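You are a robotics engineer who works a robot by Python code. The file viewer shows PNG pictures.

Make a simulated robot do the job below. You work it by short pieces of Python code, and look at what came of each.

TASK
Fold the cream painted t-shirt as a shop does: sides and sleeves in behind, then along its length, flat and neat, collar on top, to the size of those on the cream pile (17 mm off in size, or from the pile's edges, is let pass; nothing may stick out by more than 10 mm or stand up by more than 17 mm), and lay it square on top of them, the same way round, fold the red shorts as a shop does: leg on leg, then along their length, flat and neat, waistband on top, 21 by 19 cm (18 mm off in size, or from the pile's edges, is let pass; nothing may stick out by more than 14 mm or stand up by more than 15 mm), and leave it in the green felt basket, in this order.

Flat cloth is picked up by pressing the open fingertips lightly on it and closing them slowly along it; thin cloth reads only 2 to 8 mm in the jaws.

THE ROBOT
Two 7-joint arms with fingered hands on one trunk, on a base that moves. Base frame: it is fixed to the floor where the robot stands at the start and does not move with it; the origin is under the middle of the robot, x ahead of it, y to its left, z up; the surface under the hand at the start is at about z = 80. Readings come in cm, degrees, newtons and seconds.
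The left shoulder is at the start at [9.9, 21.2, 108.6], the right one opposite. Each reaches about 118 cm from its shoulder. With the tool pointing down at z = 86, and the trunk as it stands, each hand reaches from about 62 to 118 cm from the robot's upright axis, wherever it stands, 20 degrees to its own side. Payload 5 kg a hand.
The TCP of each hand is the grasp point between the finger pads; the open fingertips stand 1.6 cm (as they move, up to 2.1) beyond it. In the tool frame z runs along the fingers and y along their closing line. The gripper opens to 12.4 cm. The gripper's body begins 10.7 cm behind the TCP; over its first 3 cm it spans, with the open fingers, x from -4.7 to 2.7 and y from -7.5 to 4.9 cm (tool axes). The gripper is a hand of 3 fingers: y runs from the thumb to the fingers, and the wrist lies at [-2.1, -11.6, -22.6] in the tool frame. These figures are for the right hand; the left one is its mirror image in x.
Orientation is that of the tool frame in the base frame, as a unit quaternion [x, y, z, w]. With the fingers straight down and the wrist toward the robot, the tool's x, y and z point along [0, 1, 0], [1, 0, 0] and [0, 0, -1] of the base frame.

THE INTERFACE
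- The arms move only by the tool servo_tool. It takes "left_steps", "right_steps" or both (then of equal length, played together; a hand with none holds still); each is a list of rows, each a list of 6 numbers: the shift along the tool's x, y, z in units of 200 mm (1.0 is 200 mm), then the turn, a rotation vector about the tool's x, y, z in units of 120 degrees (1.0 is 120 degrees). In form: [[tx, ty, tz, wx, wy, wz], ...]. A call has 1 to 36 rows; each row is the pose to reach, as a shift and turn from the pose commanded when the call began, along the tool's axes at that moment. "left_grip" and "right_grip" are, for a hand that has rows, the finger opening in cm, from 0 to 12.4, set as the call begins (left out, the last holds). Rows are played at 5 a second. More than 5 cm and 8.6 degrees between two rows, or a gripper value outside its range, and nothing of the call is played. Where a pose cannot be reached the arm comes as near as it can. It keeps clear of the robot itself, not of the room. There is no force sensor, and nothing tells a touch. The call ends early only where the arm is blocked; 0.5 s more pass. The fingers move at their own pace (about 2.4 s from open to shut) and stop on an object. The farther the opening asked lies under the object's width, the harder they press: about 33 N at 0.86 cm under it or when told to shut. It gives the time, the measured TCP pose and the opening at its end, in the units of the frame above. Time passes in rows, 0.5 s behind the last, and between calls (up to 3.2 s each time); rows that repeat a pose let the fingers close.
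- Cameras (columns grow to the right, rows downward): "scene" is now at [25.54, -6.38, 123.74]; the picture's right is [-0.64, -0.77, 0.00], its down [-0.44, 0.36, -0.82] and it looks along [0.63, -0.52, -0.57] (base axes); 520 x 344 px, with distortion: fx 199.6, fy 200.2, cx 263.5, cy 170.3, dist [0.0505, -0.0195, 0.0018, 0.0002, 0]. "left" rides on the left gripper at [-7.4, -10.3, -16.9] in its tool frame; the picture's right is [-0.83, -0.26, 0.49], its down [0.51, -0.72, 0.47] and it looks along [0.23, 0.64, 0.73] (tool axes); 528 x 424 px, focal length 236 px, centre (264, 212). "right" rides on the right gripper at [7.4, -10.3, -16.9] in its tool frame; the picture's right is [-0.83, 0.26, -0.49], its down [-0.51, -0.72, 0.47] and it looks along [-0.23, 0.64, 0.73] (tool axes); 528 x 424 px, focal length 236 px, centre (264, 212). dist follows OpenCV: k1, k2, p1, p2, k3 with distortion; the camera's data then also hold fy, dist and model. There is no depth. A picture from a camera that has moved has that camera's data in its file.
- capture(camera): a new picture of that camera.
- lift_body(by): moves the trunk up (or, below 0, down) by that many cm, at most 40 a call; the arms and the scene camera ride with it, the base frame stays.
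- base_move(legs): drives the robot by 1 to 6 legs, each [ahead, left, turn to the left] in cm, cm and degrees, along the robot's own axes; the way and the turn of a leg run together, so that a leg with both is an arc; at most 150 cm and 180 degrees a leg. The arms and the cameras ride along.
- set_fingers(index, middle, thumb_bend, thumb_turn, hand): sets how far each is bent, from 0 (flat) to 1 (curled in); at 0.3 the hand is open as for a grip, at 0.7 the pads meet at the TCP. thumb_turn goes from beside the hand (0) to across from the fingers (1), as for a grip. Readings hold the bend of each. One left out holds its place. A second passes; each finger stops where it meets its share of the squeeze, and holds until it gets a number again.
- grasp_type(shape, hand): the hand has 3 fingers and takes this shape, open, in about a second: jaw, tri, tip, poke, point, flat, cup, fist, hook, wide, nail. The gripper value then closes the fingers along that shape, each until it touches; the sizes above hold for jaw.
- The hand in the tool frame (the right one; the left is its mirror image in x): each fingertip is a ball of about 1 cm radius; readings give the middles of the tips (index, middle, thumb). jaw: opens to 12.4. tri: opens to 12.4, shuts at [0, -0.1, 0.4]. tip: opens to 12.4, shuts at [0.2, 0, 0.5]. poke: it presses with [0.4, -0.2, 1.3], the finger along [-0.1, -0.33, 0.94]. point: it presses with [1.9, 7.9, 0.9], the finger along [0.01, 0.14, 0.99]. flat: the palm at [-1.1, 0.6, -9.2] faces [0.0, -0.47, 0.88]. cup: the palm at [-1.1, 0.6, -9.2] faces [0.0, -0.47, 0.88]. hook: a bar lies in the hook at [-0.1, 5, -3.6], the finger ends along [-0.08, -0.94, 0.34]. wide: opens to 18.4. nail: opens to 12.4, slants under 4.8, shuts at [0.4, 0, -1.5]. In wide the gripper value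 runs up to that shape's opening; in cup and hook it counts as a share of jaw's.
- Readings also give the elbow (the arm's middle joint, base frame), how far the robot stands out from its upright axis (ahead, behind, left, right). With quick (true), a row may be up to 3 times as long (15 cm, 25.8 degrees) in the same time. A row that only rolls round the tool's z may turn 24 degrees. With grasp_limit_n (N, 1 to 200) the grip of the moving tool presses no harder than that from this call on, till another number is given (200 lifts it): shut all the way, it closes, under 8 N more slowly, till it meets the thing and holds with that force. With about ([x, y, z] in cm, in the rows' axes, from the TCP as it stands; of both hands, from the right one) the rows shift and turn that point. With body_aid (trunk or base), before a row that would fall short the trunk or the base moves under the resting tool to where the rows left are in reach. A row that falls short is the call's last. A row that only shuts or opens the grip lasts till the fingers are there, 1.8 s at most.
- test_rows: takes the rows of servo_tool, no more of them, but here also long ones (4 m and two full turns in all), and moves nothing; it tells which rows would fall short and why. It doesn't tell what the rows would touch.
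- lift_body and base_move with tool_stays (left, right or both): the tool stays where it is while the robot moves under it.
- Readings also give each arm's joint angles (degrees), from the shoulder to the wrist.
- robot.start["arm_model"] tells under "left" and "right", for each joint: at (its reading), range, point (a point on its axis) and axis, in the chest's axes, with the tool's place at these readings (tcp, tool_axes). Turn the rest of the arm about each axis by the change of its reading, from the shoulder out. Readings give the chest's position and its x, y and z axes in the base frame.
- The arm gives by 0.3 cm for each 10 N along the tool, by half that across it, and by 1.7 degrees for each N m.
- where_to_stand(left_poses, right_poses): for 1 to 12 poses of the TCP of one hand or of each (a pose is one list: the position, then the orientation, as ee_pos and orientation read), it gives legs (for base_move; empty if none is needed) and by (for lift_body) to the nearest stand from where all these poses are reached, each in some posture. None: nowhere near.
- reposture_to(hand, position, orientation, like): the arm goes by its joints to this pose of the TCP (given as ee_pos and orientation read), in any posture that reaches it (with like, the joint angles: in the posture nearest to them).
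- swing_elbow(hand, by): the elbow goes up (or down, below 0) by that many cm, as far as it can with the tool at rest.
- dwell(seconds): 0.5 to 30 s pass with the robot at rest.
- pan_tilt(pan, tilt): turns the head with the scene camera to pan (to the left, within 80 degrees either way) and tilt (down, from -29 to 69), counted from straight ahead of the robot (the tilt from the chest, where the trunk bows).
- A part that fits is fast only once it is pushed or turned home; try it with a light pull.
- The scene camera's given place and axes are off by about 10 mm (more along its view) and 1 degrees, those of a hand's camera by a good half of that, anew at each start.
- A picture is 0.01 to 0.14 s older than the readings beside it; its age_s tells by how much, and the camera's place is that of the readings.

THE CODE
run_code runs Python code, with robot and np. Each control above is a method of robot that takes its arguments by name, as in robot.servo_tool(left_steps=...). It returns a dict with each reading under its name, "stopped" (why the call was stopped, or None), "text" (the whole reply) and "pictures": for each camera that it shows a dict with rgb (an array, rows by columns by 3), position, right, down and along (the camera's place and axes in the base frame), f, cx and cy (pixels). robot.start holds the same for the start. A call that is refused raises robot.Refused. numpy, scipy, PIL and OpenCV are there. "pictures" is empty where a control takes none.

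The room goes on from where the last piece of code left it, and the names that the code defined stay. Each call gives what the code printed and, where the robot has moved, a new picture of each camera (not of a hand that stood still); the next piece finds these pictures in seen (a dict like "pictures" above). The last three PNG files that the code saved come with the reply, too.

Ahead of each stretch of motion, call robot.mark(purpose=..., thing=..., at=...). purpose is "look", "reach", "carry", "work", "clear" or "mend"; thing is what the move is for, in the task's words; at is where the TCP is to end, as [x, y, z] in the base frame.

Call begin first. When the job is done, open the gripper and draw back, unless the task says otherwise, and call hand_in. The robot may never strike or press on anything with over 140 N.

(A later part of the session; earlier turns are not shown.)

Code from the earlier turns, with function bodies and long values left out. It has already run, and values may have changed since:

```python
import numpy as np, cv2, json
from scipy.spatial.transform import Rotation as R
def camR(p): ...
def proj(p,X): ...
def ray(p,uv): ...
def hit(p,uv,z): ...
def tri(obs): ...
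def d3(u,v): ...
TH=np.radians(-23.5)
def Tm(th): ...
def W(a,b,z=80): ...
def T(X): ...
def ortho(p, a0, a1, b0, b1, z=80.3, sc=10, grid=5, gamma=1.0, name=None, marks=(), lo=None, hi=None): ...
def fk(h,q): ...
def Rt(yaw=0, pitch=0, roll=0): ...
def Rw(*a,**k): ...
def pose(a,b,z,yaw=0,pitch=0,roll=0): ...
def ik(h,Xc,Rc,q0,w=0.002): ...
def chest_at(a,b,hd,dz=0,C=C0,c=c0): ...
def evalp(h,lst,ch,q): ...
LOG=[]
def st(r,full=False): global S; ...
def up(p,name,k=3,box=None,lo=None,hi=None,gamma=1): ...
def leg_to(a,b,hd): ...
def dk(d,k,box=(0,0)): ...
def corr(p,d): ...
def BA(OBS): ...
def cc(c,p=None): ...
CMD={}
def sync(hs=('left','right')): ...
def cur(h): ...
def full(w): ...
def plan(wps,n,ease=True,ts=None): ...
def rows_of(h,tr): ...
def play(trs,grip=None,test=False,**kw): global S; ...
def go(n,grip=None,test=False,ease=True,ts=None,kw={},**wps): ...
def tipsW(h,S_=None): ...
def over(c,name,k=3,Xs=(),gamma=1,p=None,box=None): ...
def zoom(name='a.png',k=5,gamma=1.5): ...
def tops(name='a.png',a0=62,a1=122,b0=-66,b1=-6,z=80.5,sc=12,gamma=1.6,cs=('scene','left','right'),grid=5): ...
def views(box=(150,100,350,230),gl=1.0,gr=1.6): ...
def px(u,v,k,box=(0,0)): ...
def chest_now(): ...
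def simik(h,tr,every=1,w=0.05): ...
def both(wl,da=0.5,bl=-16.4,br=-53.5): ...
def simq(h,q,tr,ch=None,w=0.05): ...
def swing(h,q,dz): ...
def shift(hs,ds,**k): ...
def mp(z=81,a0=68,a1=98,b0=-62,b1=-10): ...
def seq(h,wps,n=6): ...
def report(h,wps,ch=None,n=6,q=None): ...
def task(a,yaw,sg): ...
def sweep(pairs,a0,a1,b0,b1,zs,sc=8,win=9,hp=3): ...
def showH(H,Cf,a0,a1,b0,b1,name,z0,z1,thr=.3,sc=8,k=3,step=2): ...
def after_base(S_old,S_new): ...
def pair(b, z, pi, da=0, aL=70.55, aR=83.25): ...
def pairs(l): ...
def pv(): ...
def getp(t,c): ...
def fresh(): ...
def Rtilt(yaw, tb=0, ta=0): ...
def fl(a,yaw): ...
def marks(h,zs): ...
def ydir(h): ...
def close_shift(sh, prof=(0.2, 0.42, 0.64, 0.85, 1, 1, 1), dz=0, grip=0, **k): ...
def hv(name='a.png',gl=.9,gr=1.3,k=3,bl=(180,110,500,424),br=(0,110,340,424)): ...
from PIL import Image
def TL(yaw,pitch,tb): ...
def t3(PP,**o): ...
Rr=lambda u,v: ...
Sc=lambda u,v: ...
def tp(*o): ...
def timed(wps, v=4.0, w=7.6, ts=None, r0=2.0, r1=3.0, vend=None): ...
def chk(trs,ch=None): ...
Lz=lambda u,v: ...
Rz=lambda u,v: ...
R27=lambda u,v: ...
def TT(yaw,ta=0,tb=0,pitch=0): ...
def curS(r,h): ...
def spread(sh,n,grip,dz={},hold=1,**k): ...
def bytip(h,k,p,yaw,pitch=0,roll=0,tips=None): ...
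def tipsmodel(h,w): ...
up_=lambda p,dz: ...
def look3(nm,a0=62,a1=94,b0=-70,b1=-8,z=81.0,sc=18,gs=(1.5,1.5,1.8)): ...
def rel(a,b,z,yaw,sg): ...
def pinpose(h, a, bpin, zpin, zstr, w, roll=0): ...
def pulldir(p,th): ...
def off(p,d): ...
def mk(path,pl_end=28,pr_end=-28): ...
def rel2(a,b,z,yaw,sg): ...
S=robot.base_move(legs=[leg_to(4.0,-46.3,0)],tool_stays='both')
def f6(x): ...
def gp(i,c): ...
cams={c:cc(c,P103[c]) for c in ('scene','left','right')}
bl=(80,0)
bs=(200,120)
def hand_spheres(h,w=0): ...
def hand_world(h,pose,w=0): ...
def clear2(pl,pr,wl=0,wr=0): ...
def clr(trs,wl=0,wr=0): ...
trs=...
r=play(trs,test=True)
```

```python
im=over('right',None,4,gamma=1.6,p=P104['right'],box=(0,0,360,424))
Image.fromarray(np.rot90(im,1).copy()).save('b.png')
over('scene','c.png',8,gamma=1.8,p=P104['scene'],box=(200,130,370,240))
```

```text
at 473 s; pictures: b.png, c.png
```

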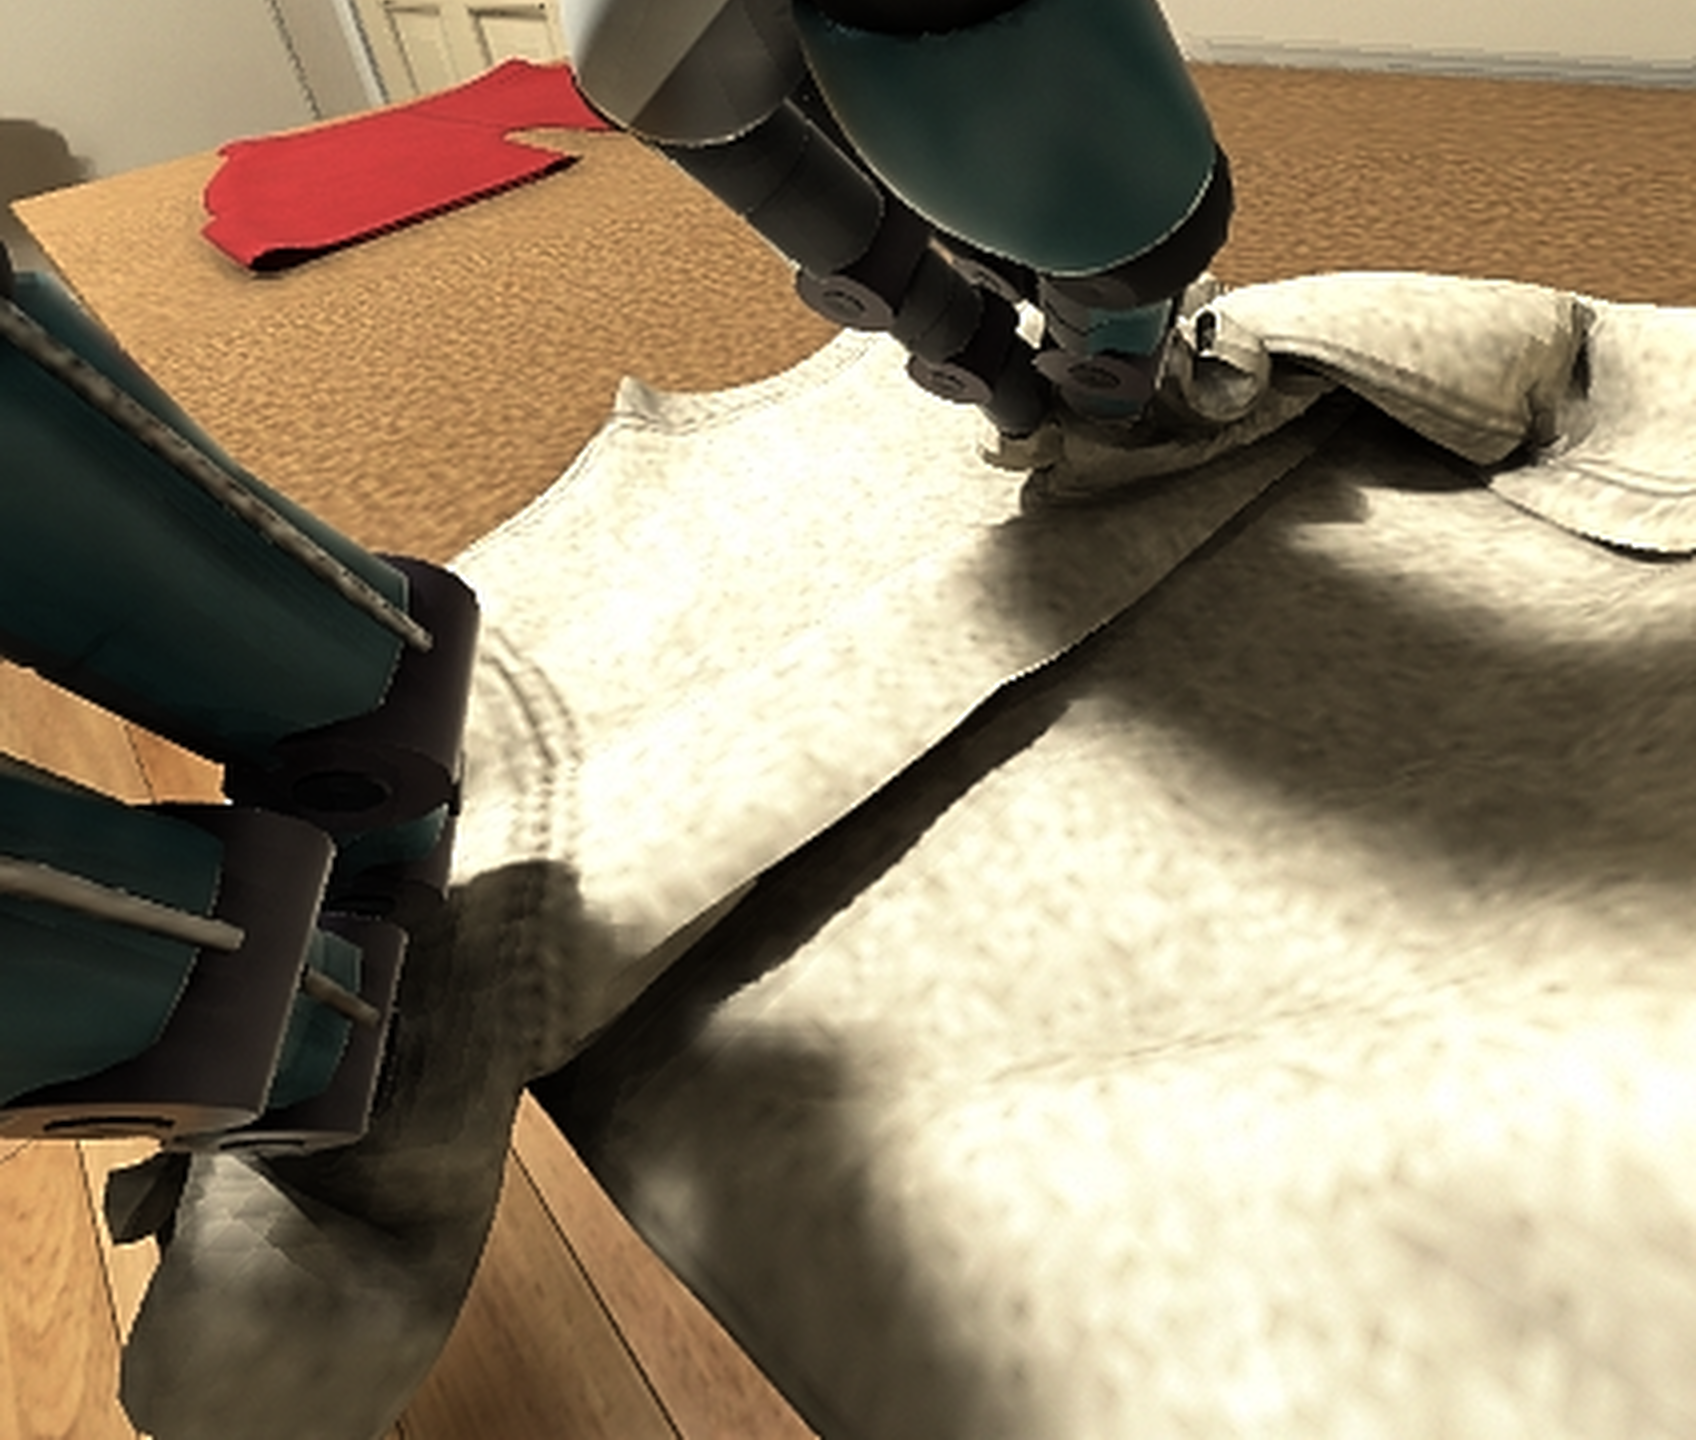

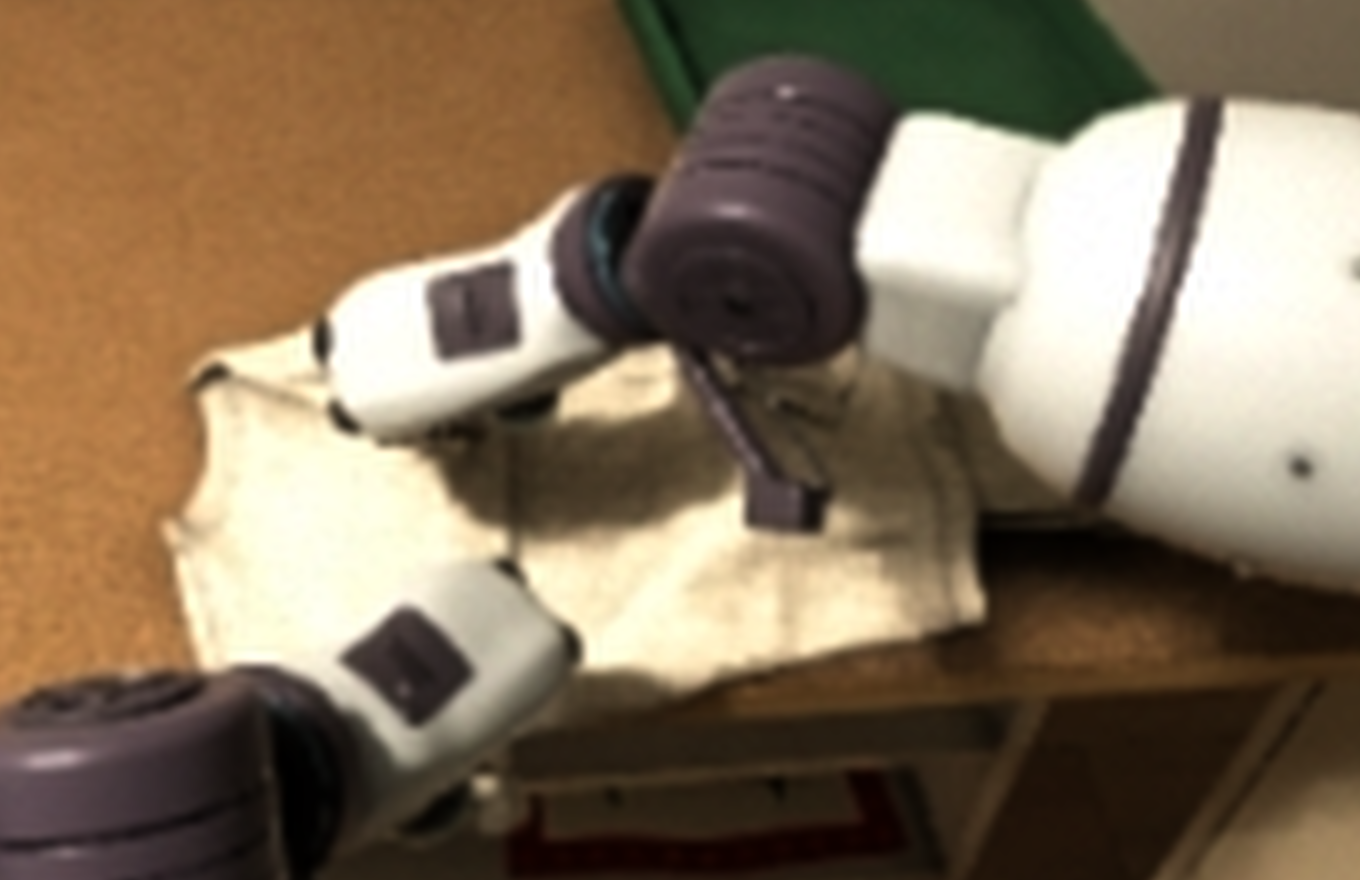

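```python
A=timed({'left':[(57.8,-47.0,84,-45,6,10),(57.6,-46.3,85.5,-45,0,5),(57.6,-45,86.6,-47,-5,2),(57.9,-42.5,87,-48,-8,0)],
 'right':[(82,-47.2,90.3,84,-2,-27),(90.5,-46.3,90,70,-6,-16),(96.3,-45,87.6,58,-8,-6),(97.7,-42.5,87,55,-8,-3)]},v=2.6,w=6.5,ts=[.3,.58,.84,1],r1=1.5)
chk(A); clr(A)
sv={h:CMD[h] for h in CMD}
for h in A: CMD[h]=(W(*A[h][-1][:3]),Rw(*A[h][-1][3:]))
B=timed({'left':[(59.5,-37,87,-50,-8,0),(63,-32,87,-53,-8,0),(66.8,-27.8,86.3,-56,-6,0),(68,-24.5,84.6,-58,-3,0),(68.2,-23.2,83.2,-58,-2,0)],
 'right':[(99.3,-37,87,55,-8,-3),(102.8,-32,87,56,-6,-2),(106.6,-27.8,86.3,57,-4,0),(107.7,-24.5,84.6,58,-2,0),(107.7,-23.2,83.2,58,0,0)]},v=2.0,w=6,vend=0.9)
CMD.update(sv)
AB={h:np.vstack([A[h],B[h]]) for h in A}
chk(AB); r=play(AB,test=True)
```

```text
left 13 rows; maxstep 5.0 |q6|min 64.0 err 0.1 marg 14.0 end [ 85.  48. -83. 126.  51. -64.  33.] elb [ 41.   7. 113.]
right 13 rows; maxstep 9.0 |q6|min 41.0 err 0.1 marg 32.0 end [ 93.   9. -70.  47.  73. -60. -24.] elb [ 55. -72. 114.]
hand clearance 5.0
left 29 rows; maxstep 5.0 |q6|min 43.0 err 0.1 marg 14.0 end [ 83.  63. -82. 108.  82. -43. -17.] elb [ 32.  16. 117.]
right 29 rows; maxstep 9.0 |q6|min 41.0 err 7.7 marg 7.0 end [ 95. -16. -62.   9.  81. -41. -46.] elb [ 54. -52. 117.]
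right hand would fall short: row 19, 20, 21, 22, 23, 24, 25, 26, 27, 28, 29 (row 19: the arm is stretched; short by 0.3 cm and 0.0 degrees; the last pose is in reach with the trunk moved by -35.0 cm; with body_aid the robot looks for a place from which the rows are in reach)
left fingertips at the last pose, as now bent (base frame): [[52.7, -49.7, 82.9], [54.8, -48.7, 82.8], [53.0, -47.7, 82.9]]
right fingertips at the last pose, as now bent (base frame): [[89.3, -63.2, 82.5], [90.6, -65.7, 82.8], [88.4, -65.0, 82.8]]
at 473 s; pictures: scene
```

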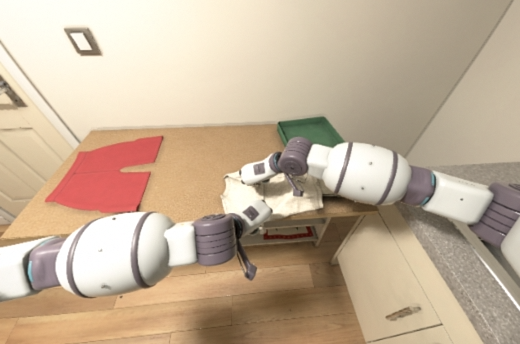

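```python
pv=None
for i,L in enumerate(LOG):
    x,y,h=L['robot x, y, heading']; v=np.r_[T([x,y,0])[:2],h-np.degrees(TH),T(L['chest position'])].round(1)
    if pv is None or np.abs(v-pv).max()>1: print(i,v,L['stands out'],L['trunk travel left (down, up)'])
    pv=v
print(S['stands out'],S['trunk travel left (down, up)'])
```

```text
0 [  0.   -0.2  23.5   7.5   3.4 109.8] [94.4, 29.7, 29.4, 74.3] [-27.5, 28.8]
1 [  0.   -0.2  23.5   3.9   1.6 129.2] [94.5, 26.0, 28.5, 74.6] [-47.5, 8.8]
5 [ 11.2 -37.    0.2  15.2 -36.7 129.3] [79.5, 26.0, 65.9, 63.6] [-47.6, 8.8]
29 [ 10.9 -47.8   0.2  15.2 -47.5 129.4] [86.8, 26.0, 62.7, 39.8] [-47.6, 8.8]
50 [ 1.080e+01 -2.980e+01  1.000e-01  1.510e+01 -3.020e+01  1.293e+02] [83.2, 26.0, 68.3, 33.3] [-47.6, 8.7]
110 [ 1.090e+01 -4.640e+01  1.000e-01  1.520e+01 -4.660e+01  1.294e+02] [79.6, 26.0, 44.9, 61.8] [-47.7, 8.7]
153 [ 4.300e+00 -4.610e+01 -1.000e-01  8.300e+00 -4.650e+01  1.295e+02] [90.5, 26.0, 54.6, 49.1] [-47.7, 8.7]
[74.3, 26.0, 59.0, 59.5] [-47.7, 8.7]
at 473 s; pictures: none, as the robot has not moved
```

```python
A=timed({'left':[(57.8,-47.0,84,-45,6,10),(57.7,-46.3,85.5,-45,0,5),(58.2,-45,86.6,-47,-5,2),(60,-43,87,-50,-8,0)],
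 'right':[(82,-47.2,90.3,84,-2,-27),(90.5,-46.3,90,70,-6,-16),(96.8,-45,87.6,58,-8,-6),(99.7,-43,87,55,-8,-3)]},v=2.6,w=6.5,ts=[.3,.58,.84,1],r1=2)
chk(A); r=play(A,test=True)
if 'every row is in reach' in r['text']:
    robot.mark(purpose='mend',thing='cream t-shirt: lay it out flat again',at=[float(x) for x in W(107.5,-23.4,82)])
    play(A)
    So=S; S=robot.base_move(legs=[leg_to(11.8,-29.8,0)]); after_base(So,S); print(S['stopped'],S['t'])
    print(cur('left').round(1),cur('right').round(1))
    look3('P105',58,116,-70,-4,z=82,sc=11)
```

```text
left 13 rows; maxstep 5.0 |q6|min 63.0 err 0.1 marg 14.0 end [ 86.  46. -83. 123.  54. -63.  29.] elb [ 42.   7. 113.]
right 13 rows; maxstep 9.0 |q6|min 41.0 err 0.2 marg 29.0 end [ 94.   6. -69.  40.  75. -60. -29.] elb [ 56. -70. 115.]
every row is in reach
left fingertips at the last pose, as now bent (base frame): [[37.4, -64.6, 86.5], [39.4, -63.3, 86.5], [37.5, -62.6, 86.8]]
right fingertips at the last pose, as now bent (base frame): [[74.1, -78.2, 86.3], [75.2, -80.8, 86.7], [73.1, -80.0, 86.8]]
t 476.0 stopped None wall 40s ["left joints allow a turn about the tool's z of", "right joints allow a turn about the tool's z of"]
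  left [ 60.   -43.15  87.08] err [ 0.   -0.15  0.08] rot [-0.1 -0.2  0. ] w 0.0 tipz [86.58 86.63 86.8 ] tips [[-0.65, 1.03, 0.36], [1.63, 0.26, 0.41], [-0.1, -0.81, 0.4]] elb [ 42.   7. 113.] q [ 86.  46. -84. 123.  54. -63.  29.]
  right [ 99.7  -43.2   87.03] err [ 0.   -0.2   0.03] rot [-0.   0.1  0. ] w 0.0 tipz [86.4  86.7  86.81] tips [[1.07, 0.37, 0.53], [-1.65, 0.03, 0.41], [0.02, -1.26, 0.4]] elb [ 56. -70. 115.] q [ 94.   6. -68.  39.  75. -60. -29.]
base [ 11.  -30.1   0. ] 0.1
None 478.6
[ 67.4 -26.7  87.  -49.8  -7.9  -0.2] [107.1 -26.6  86.8  55.   -8.   -3.2]
at 479 s; pictures: scene, right, left, a.png
```

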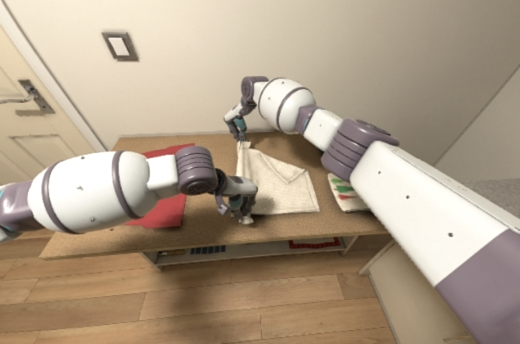

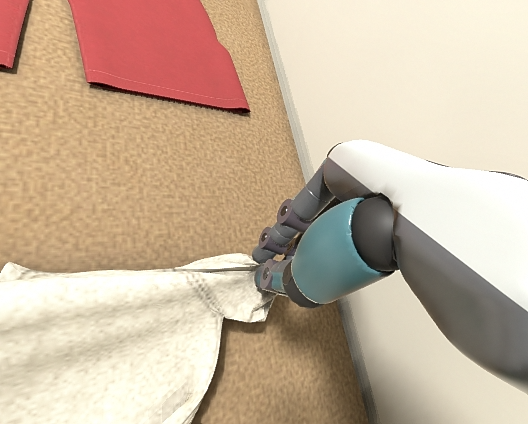

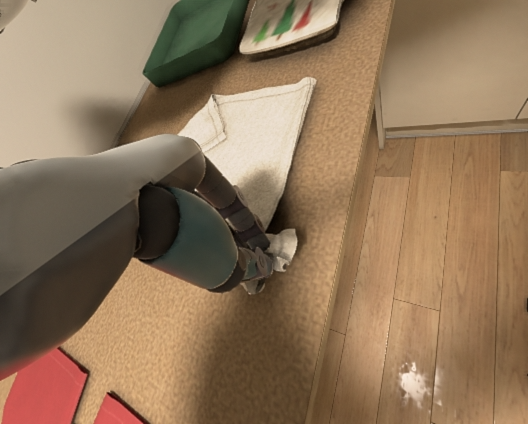

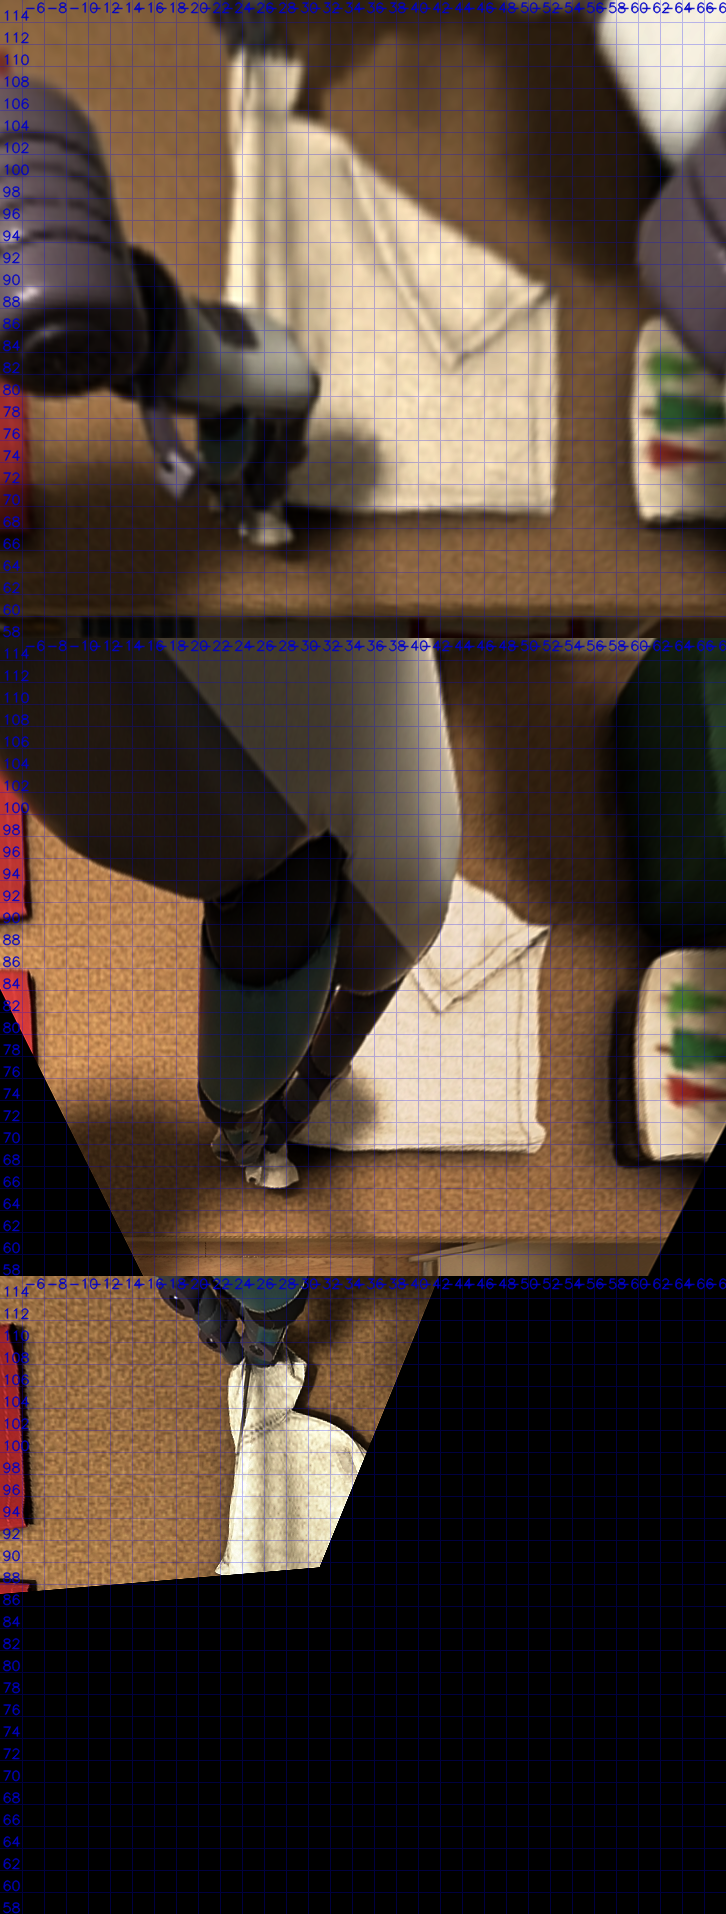

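```python
def ypr(M):
    from scipy.optimize import least_squares
    return least_squares(lambda x:(Rt(*x)-M).ravel(),ypr.x0).x
def rot_about(pose,axis,deg):
    pose=full(pose); ypr.x0=np.array(pose[3:],float)
    M=R.from_rotvec(np.radians(deg)*np.array(axis,float)).as_matrix()@Rt(*pose[3:])
    return np.r_[pose[:3],ypr(M)]
pl=rot_about((67.0,-24.6,91,-52,-8,0),(1,0,0),18); pr=rot_about((107.5,-24.6,91,57,-8,-3),(1,0,0),18)
print(pl.round(1),pr.round(1),Rt(*pl[3:])[:,2].round(2),Rt(*pr[3:])[:,2].round(2))
trs=timed({'left':[tuple(pl)],'right':[tuple(pr)]},v=1.5,w=5)
chk(trs); r=play(trs,test=True)
if 'every row is in reach' in r['text']:
    play(trs); look3('P106',58,116,-62,-4,z=82,sc=11)
```

```text
[ 67.  -24.6  91.  -48.9 -21.9  11.8] [107.5 -24.6  91.   57.1   7.1   6.8] [-0.09  0.41 -0.91] [-0.03  0.17 -0.99]
left 7 rows; maxstep 5.0 |q6|min 64.0 err 0.0 marg 21.0 end [ 95.  39. -87. 123.  57. -83.  29.] elb [ 55.  19. 117.]
right 7 rows; maxstep 3.0 |q6|min 58.0 err 0.0 marg 30.0 end [ 91.   9. -58.  41.  87. -58. -39.] elb [ 63. -55. 113.]
every row is in reach
left fingertips at the last pose, as now bent (base frame): [[51.2, -50.2, 90.2], [53.2, -48.9, 90.8], [51.2, -48.4, 91.0]]
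right fingertips at the last pose, as now bent (base frame): [[88.5, -64.3, 90.8], [89.8, -66.8, 90.5], [87.6, -66.1, 90.6]]
t 480.7 stopped None wall 20s ["left joints allow a turn about the tool's z of", "right joints allow a turn about the tool's z of"]
  left [ 66.99 -24.51  90.98] err [-0.01  0.09 -0.02] rot [-0.1  0.3 -0.1] w 0.0 tipz [90.14 90.83 90.9 ] tips [[-0.65, 1.03, 0.36], [1.63, 0.26, 0.41], [-0.1, -0.81, 0.4]] elb [ 55.  19. 117.] q [ 94.  40. -86. 123.  57. -84.  29.]
  right [107.68 -24.78  91.09] err [ 0.18 -0.18  0.09] rot [ 0.  -0.1  0.1] w 0.0 tipz [90.68 90.5  90.54] tips [[1.08, 0.4, 0.59], [-1.65, 0.03, 0.41], [0.02, -1.26, 0.4]] elb [ 63. -55. 113.] q [ 91.   9. -57.  41.  86. -58. -39.]
at 481 s; pictures: scene, right, left, a.png
```

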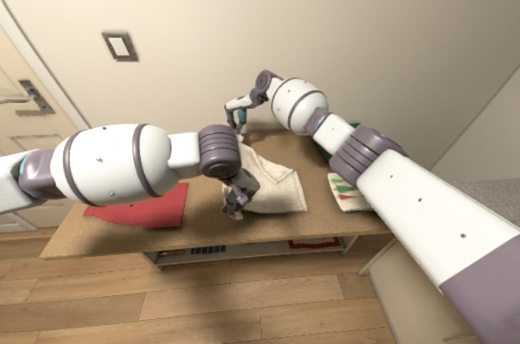

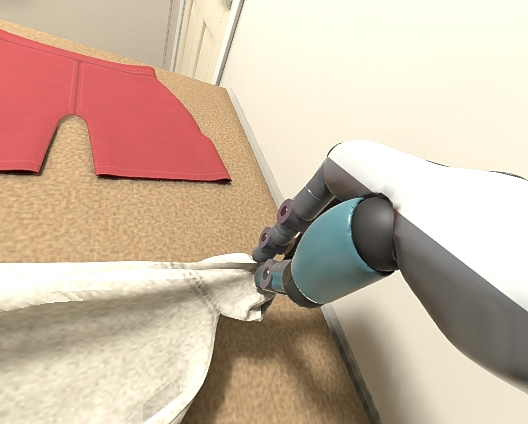

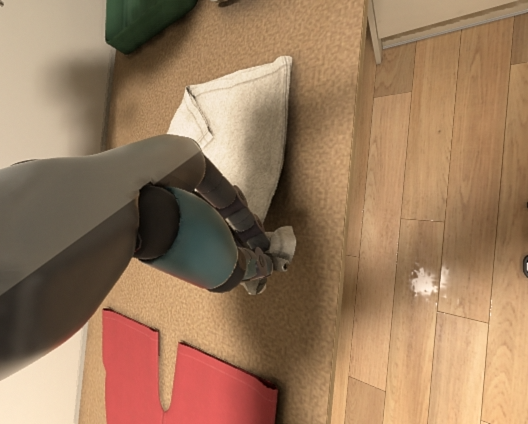

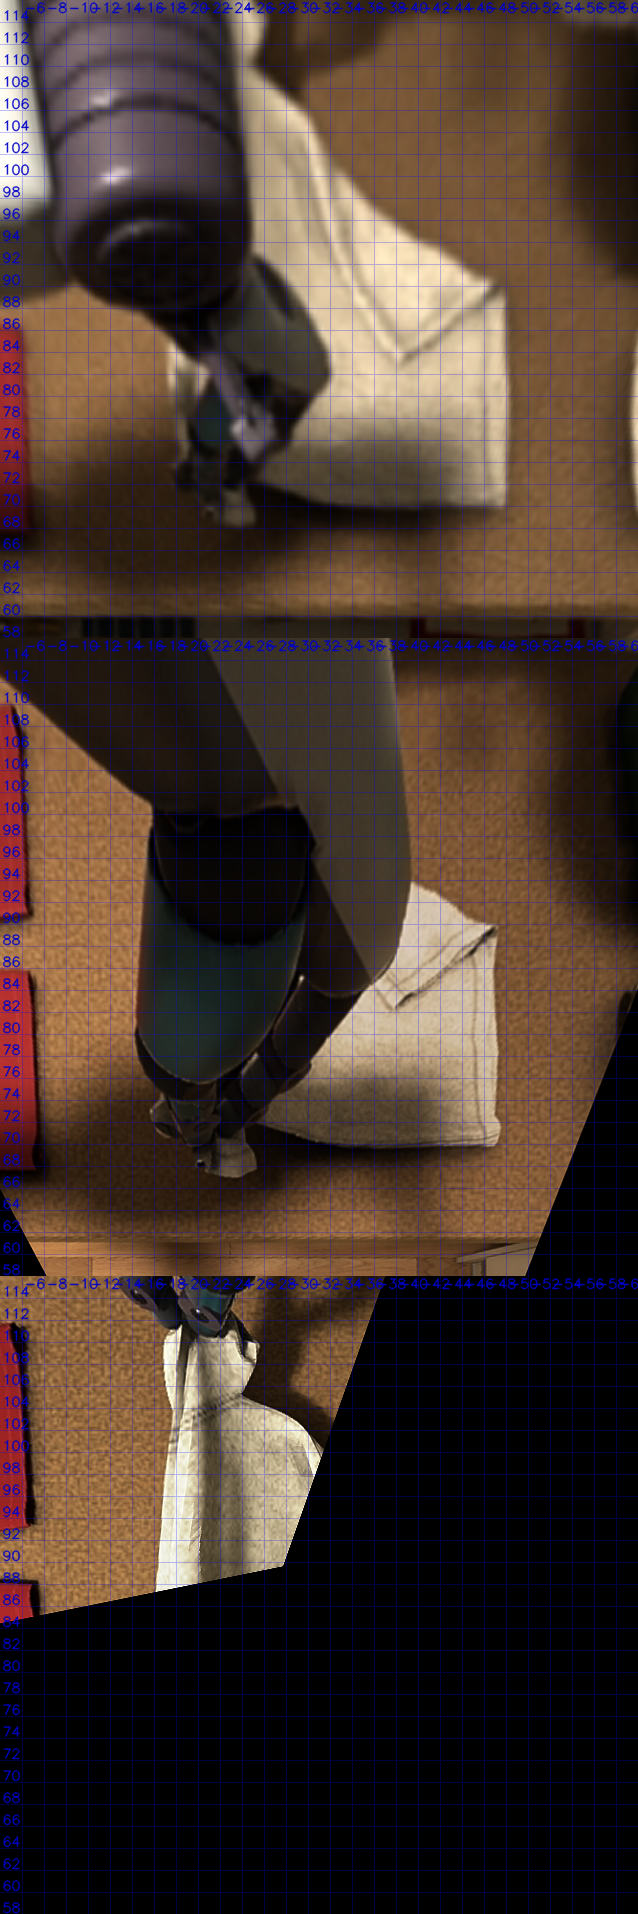

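```python
def both(b,z,al=67.4,ar=107.4,tl=0):
    return tuple(rot_about((al,b,z,-52,-8,0),(1,0,0),tl)),tuple(rot_about((ar,b,z,57,-8,-3),(1,0,0),tl))
ws=[both(-30,98,tl=12),both(-41,106,tl=5,al=67,ar=107),both(-54,110,al=66.6,ar=106.4)]
trs=timed({'left':[w[0] for w in ws],'right':[w[1] for w in ws]},v=4.2,w=6)
chk(trs); r=play(trs,test=True)
```

```text
left 12 rows; maxstep 4.0 |q6|min 83.0 err 0.0 marg 21.0 end [105.  11. -76. 109.  66. -84.  43.] elb [ 65.  -3. 123.]
right 12 rows; maxstep 3.0 |q6|min 59.0 err 0.1 marg 32.0 end [104.  29. -60.  51.  84. -81. -40.] elb [ 61. -71. 124.]
every row is in reach
left fingertips at the last pose, as now bent (base frame): [[39.0, -77.2, 109.5], [41.0, -75.8, 109.5], [39.1, -75.2, 109.8]]
right fingertips at the last pose, as now bent (base frame): [[75.7, -91.0, 109.4], [77.0, -93.4, 109.8], [74.8, -92.7, 109.9]]
at 481 s; pictures: scene
```

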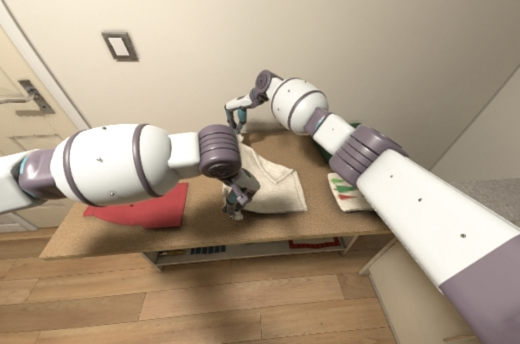

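```python
ws=[both(-29,99,tl=12),both(-40,108,tl=5,al=67,ar=107),both(-55,112.5,al=66.8,ar=106.6)]
trs=timed({'left':[w[0] for w in ws],'right':[w[1] for w in ws]},v=4.0,w=6,r1=4)
chk(trs); r=play(trs,test=True)
if 'every row is in reach' in r['text']:
    play(trs); look3('P107',58,116,-70,-20,z=82,sc=8)
    over('scene','b.png',5,gamma=1.5,p=P107['scene'],box=(200,40,480,260))
```

```text
left 13 rows; maxstep 4.0 |q6|min 83.0 err 0.0 marg 20.0 end [107.   9. -75. 107.  69. -84.  43.] elb [ 65.  -4. 125.]
right 13 rows; maxstep 3.0 |q6|min 59.0 err 0.1 marg 32.0 end [106.  29. -60.  50.  84. -82. -41.] elb [ 61. -71. 126.]
every row is in reach
left fingertips at the last pose, as now bent (base frame): [[38.7, -78.2, 112.0], [40.8, -76.8, 112.0], [38.9, -76.2, 112.3]]
right fingertips at the last pose, as now bent (base frame): [[75.5, -92.0, 111.9], [76.8, -94.4, 112.3], [74.6, -93.7, 112.4]]
t 484.1 stopped None wall 34s ["left joints allow a turn about the tool's z of", "right joints allow a turn about the tool's z of"]
  left [ 66.73 -55.13 112.51] err [-0.07 -0.13  0.01] rot [-0.1  0.2  0.1] w 0.0 tipz [111.84 111.97 112.23] tips [[-0.74, 1.07, 0.52], [1.54, 0.4, 0.49], [-0.1, -0.81, 0.4]] elb [ 65.  -4. 125.] q [107.   9. -74. 108.  68. -85.  43.]
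  right [106.72 -54.95 112.57] err [0.12 0.05 0.07] rot [-0.   0.1 -0.2] w 0.0 tipz [111.91 112.24 112.35] tips [[1.08, 0.42, 0.55], [-1.65, 0.03, 0.41], [0.02, -1.26, 0.4]] elb [ 61. -71. 126.] q [106.  29. -59.  50.  84. -82. -41.]
at 484 s; pictures: scene, right, left, a.png, b.png
```

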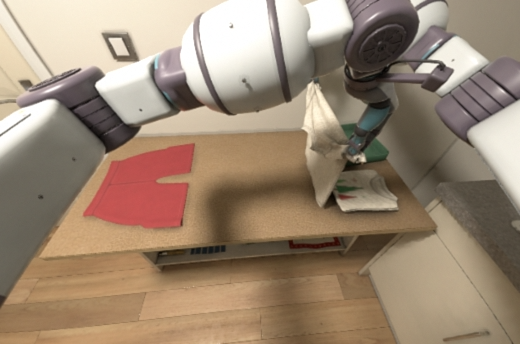

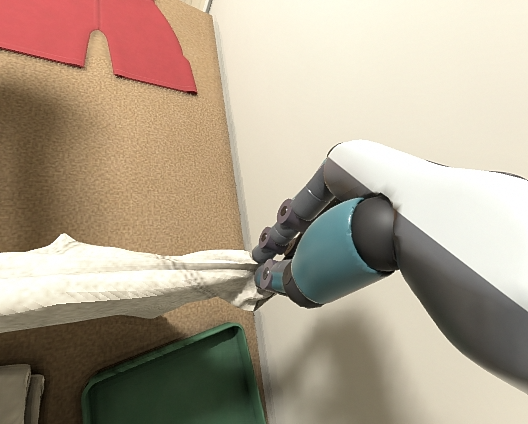

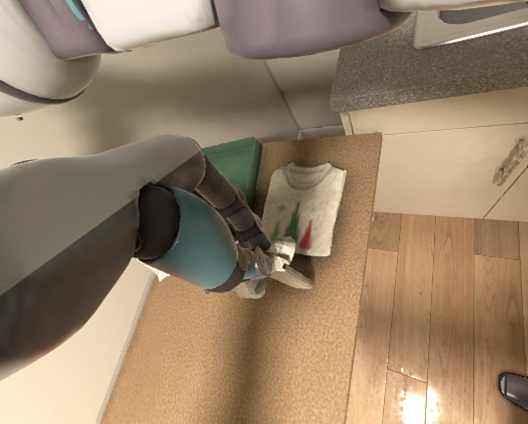

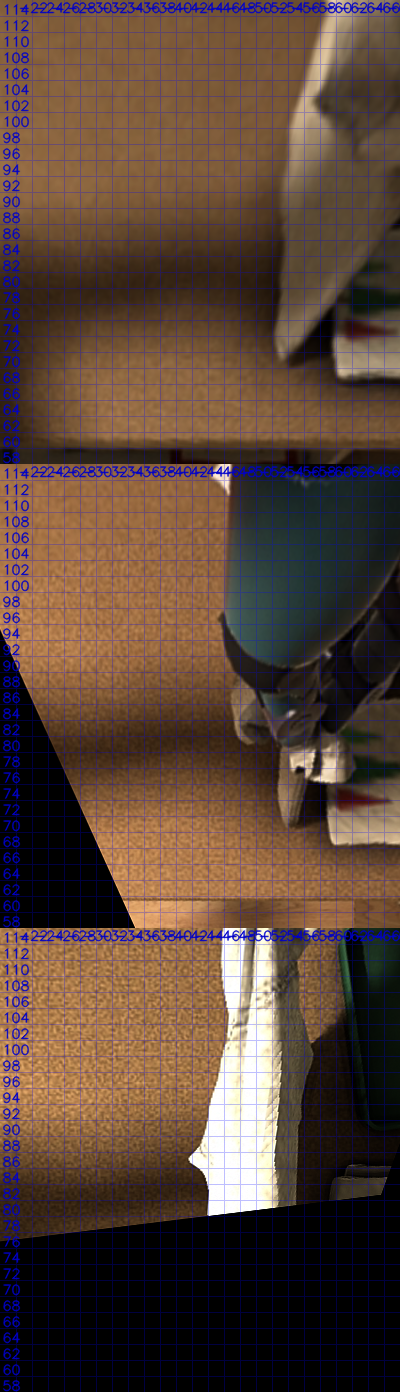

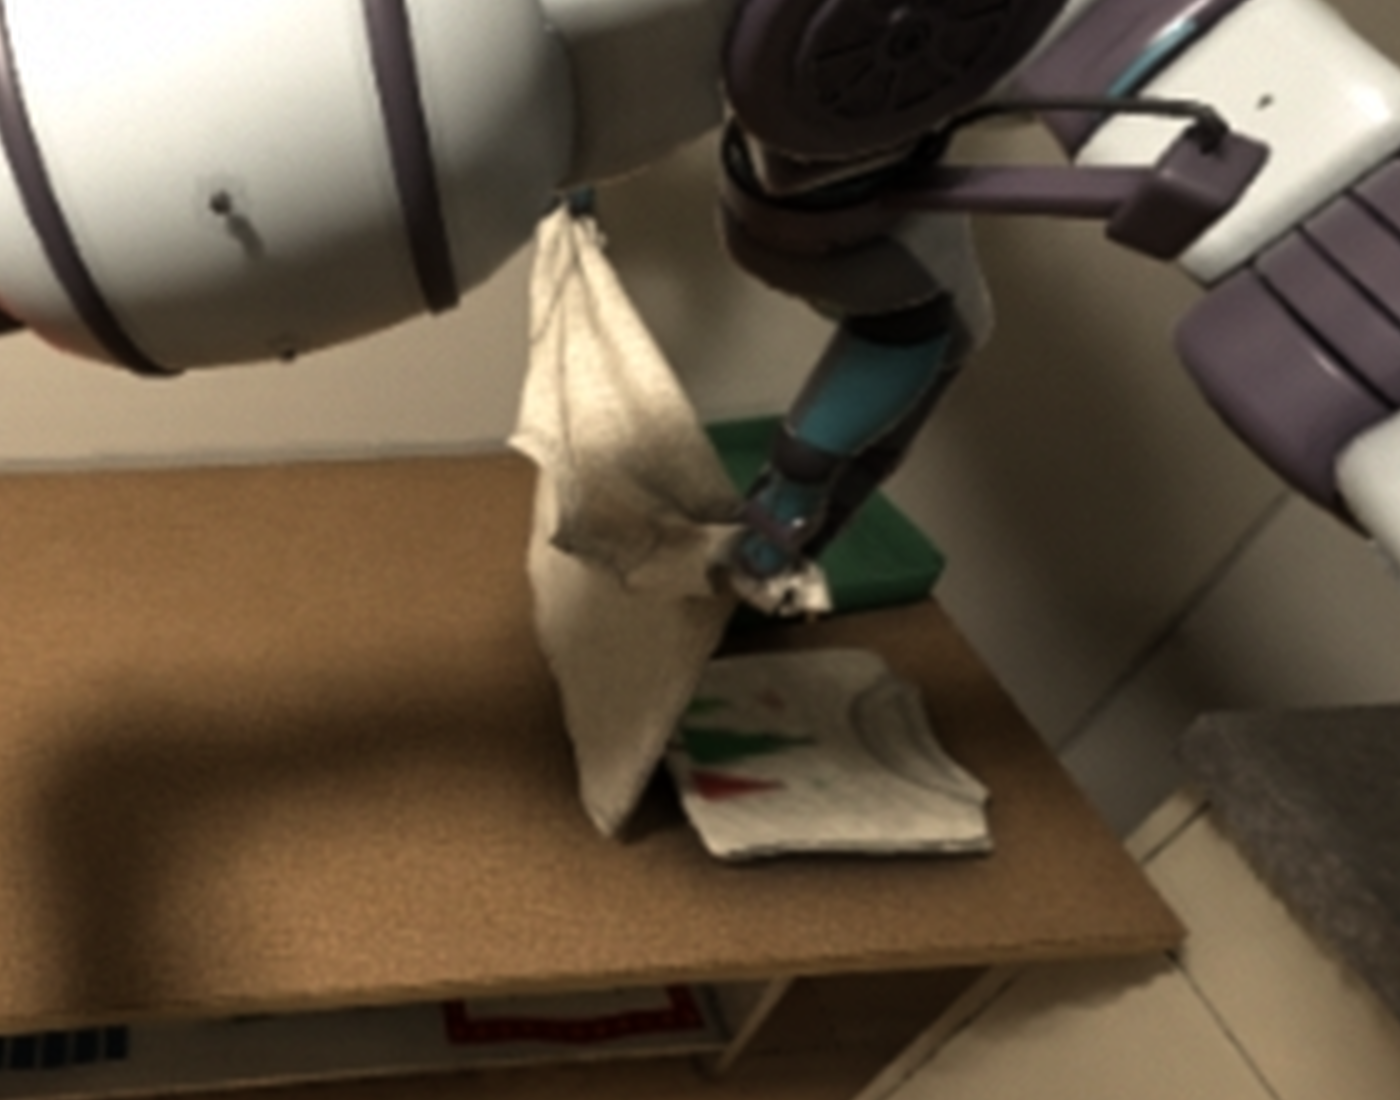

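```python
ws=[both(-51,111,al=66.9,ar=106.8),both(-45,106.3,al=67,ar=107,tl=3),both(-37.5,99.3,al=67.2,ar=107.2,tl=8),both(-30,93.5,al=67.3,ar=107.4,tl=14),both(-24,90.8,al=67.2,ar=107.5,tl=18)]
trs=timed({'left':[w[0] for w in ws],'right':[w[1] for w in ws]},v=3.2,w=6,r1=3)
chk(trs)
play(trs); look3('P108',58,116,-62,-4,z=81,sc=11)
```

```text
left 15 rows; maxstep 3.0 |q6|min 82.0 err 0.0 marg 21.0 end [ 96.  40. -88. 123.  58. -82.  29.] elb [ 54.  19. 118.]
right 15 rows; maxstep 2.0 |q6|min 58.0 err 0.0 marg 31.0 end [ 91.   8. -57.  40.  86. -58. -39.] elb [ 63. -55. 113.]
t 489.4 stopped None wall 60s ["left joints allow a turn about the tool's z of", "right joints allow a turn about the tool's z of"]
  left [ 66.99 -23.91  90.83] err [-0.21  0.09  0.03] rot [ 0.   0.2 -0.2] w 0.0 tipz [89.81 90.54 90.75] tips [[-0.74, 1.07, 0.52], [1.54, 0.4, 0.49], [-0.1, -0.81, 0.4]] elb [ 54.  20. 117.] q [ 96.  40. -88. 123.  57. -82.  29.]
  right [107.58 -24.11  90.93] err [ 0.08 -0.11  0.13] rot [ 0.  -0.3 -0.3] w 0.0 tipz [90.53 90.35 90.38] tips [[1.12, 0.34, 0.57], [-1.65, 0.03, 0.41], [0.02, -1.26, 0.4]] elb [ 63. -55. 113.] q [ 91.   8. -57.  41.  85. -58. -39.]
at 490 s; pictures: scene, right, left, a.png
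```

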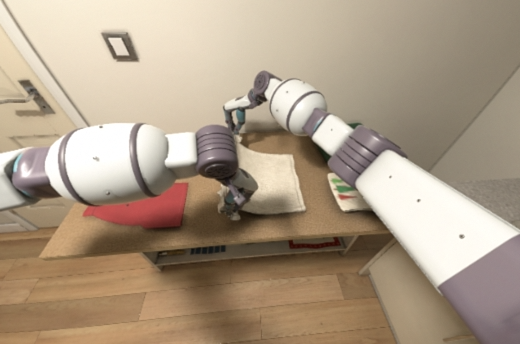

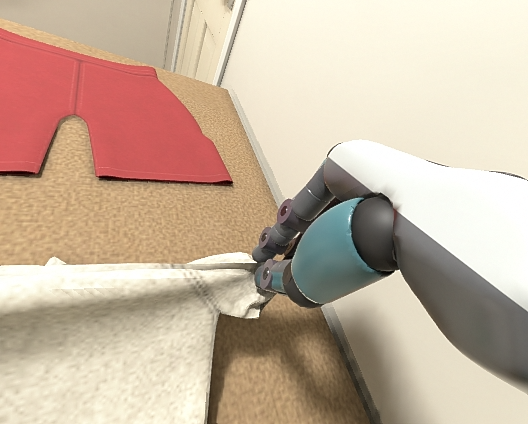

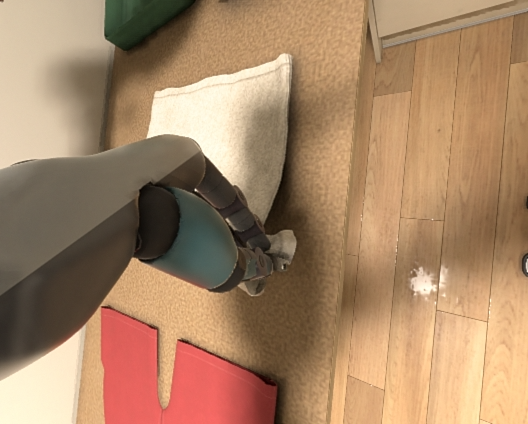

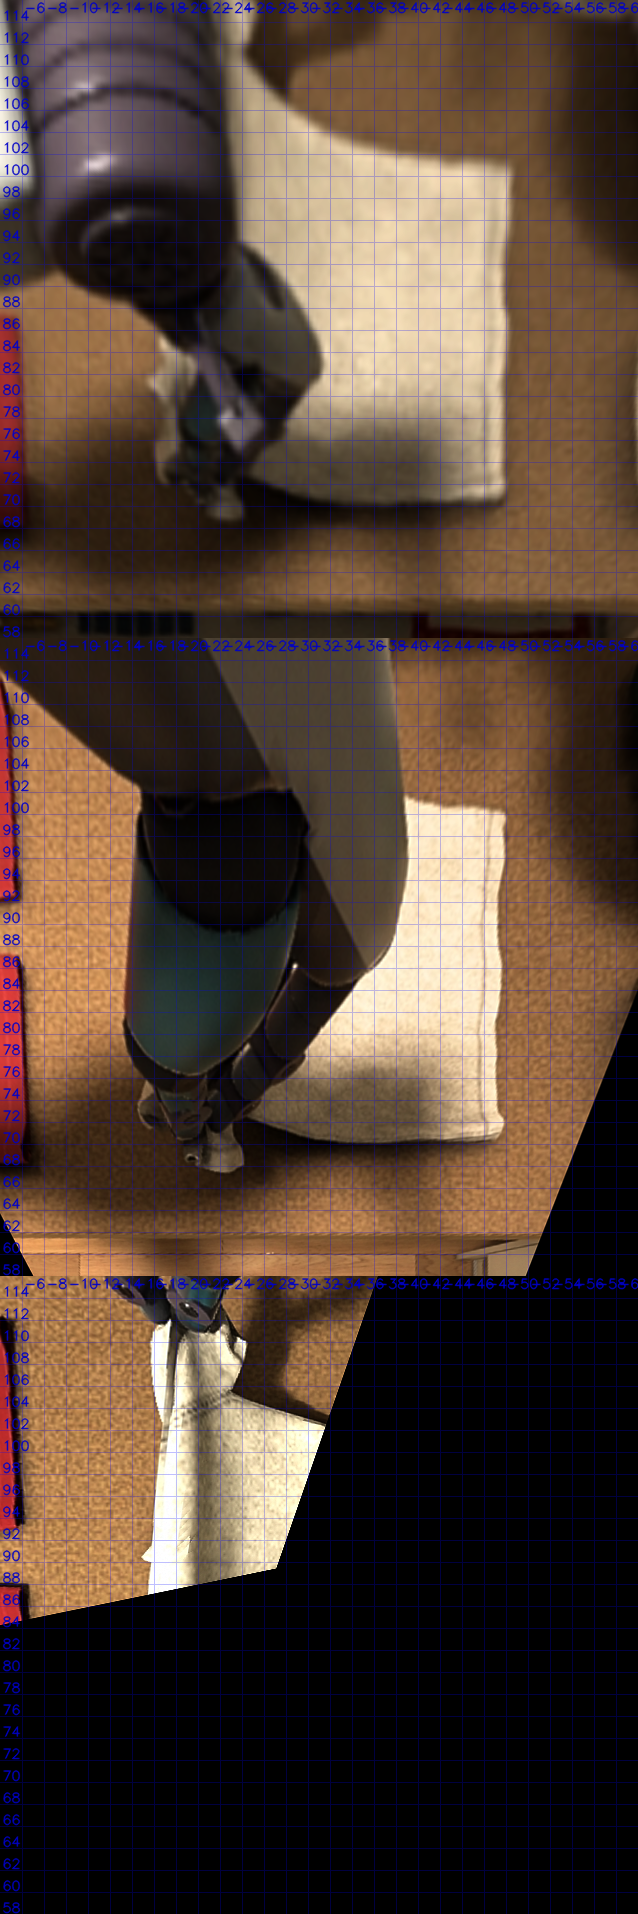

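```python
l1,r1=both(-24.2,87.6,al=67.3,ar=107.4,tl=16); l2,r2=both(-24.3,85,al=67.4,ar=107.3,tl=9)
trs=timed({'left':[l1,l2,(67.5,-24,82.9,-57,-2,0)],'right':[r1,r2,(107.2,-24,82.9,60,0,0)]},v=1.5,w=4,r1=2)
chk(trs); r=play(trs,test=True)
if 'every row is in reach' in r['text']:
    play(trs); look3('P109',58,116,-62,-4,z=81,sc=11)
```

```text
left 10 rows; maxstep 5.0 |q6|min 49.0 err 0.1 marg 21.0 end [ 84.  51. -87. 121.  54. -49.  18.] elb [ 46.  26. 113.]
right 10 rows; maxstep 2.0 |q6|min 55.0 err 0.0 marg 27.0 end [ 90.   4. -62.  32.  81. -55. -44.] elb [ 62. -51. 112.]
every row is in reach
left fingertips at the last pose, as now bent (base frame): [[51.7, -50.1, 82.4], [53.9, -49.0, 82.5], [52.0, -48.1, 82.6]]
right fingertips at the last pose, as now bent (base frame): [[88.3, -63.7, 82.4], [89.8, -66.2, 82.6], [87.6, -65.5, 82.6]]
t 492.1 stopped None wall 34s ["left joints allow a turn about the tool's z of", "right joints allow a turn about the tool's z of"]
  left [ 67.51 -24.    82.98] err [ 0.01 -0.    0.08] rot [-0.  -0.1  0.2] w 0.0 tipz [82.42 82.47 82.61] tips [[-0.74, 1.07, 0.52], [1.54, 0.4, 0.49], [-0.1, -0.81, 0.4]] elb [ 46.  26. 113.] q [ 83.  52. -86. 121.  54. -49.  18.]
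  right [107.24 -24.07  83.14] err [ 0.04 -0.07  0.24] rot [-0.1 -0.2  0.2] w 0.0 tipz [82.57 82.74 82.74] tips [[1.12, 0.34, 0.57], [-1.65, 0.03, 0.41], [0.02, -1.26, 0.4]] elb [ 62. -51. 112.] q [ 90.   4. -61.  34.  80. -56. -43.]
at 492 s; pictures: scene, right, left, a.png
```

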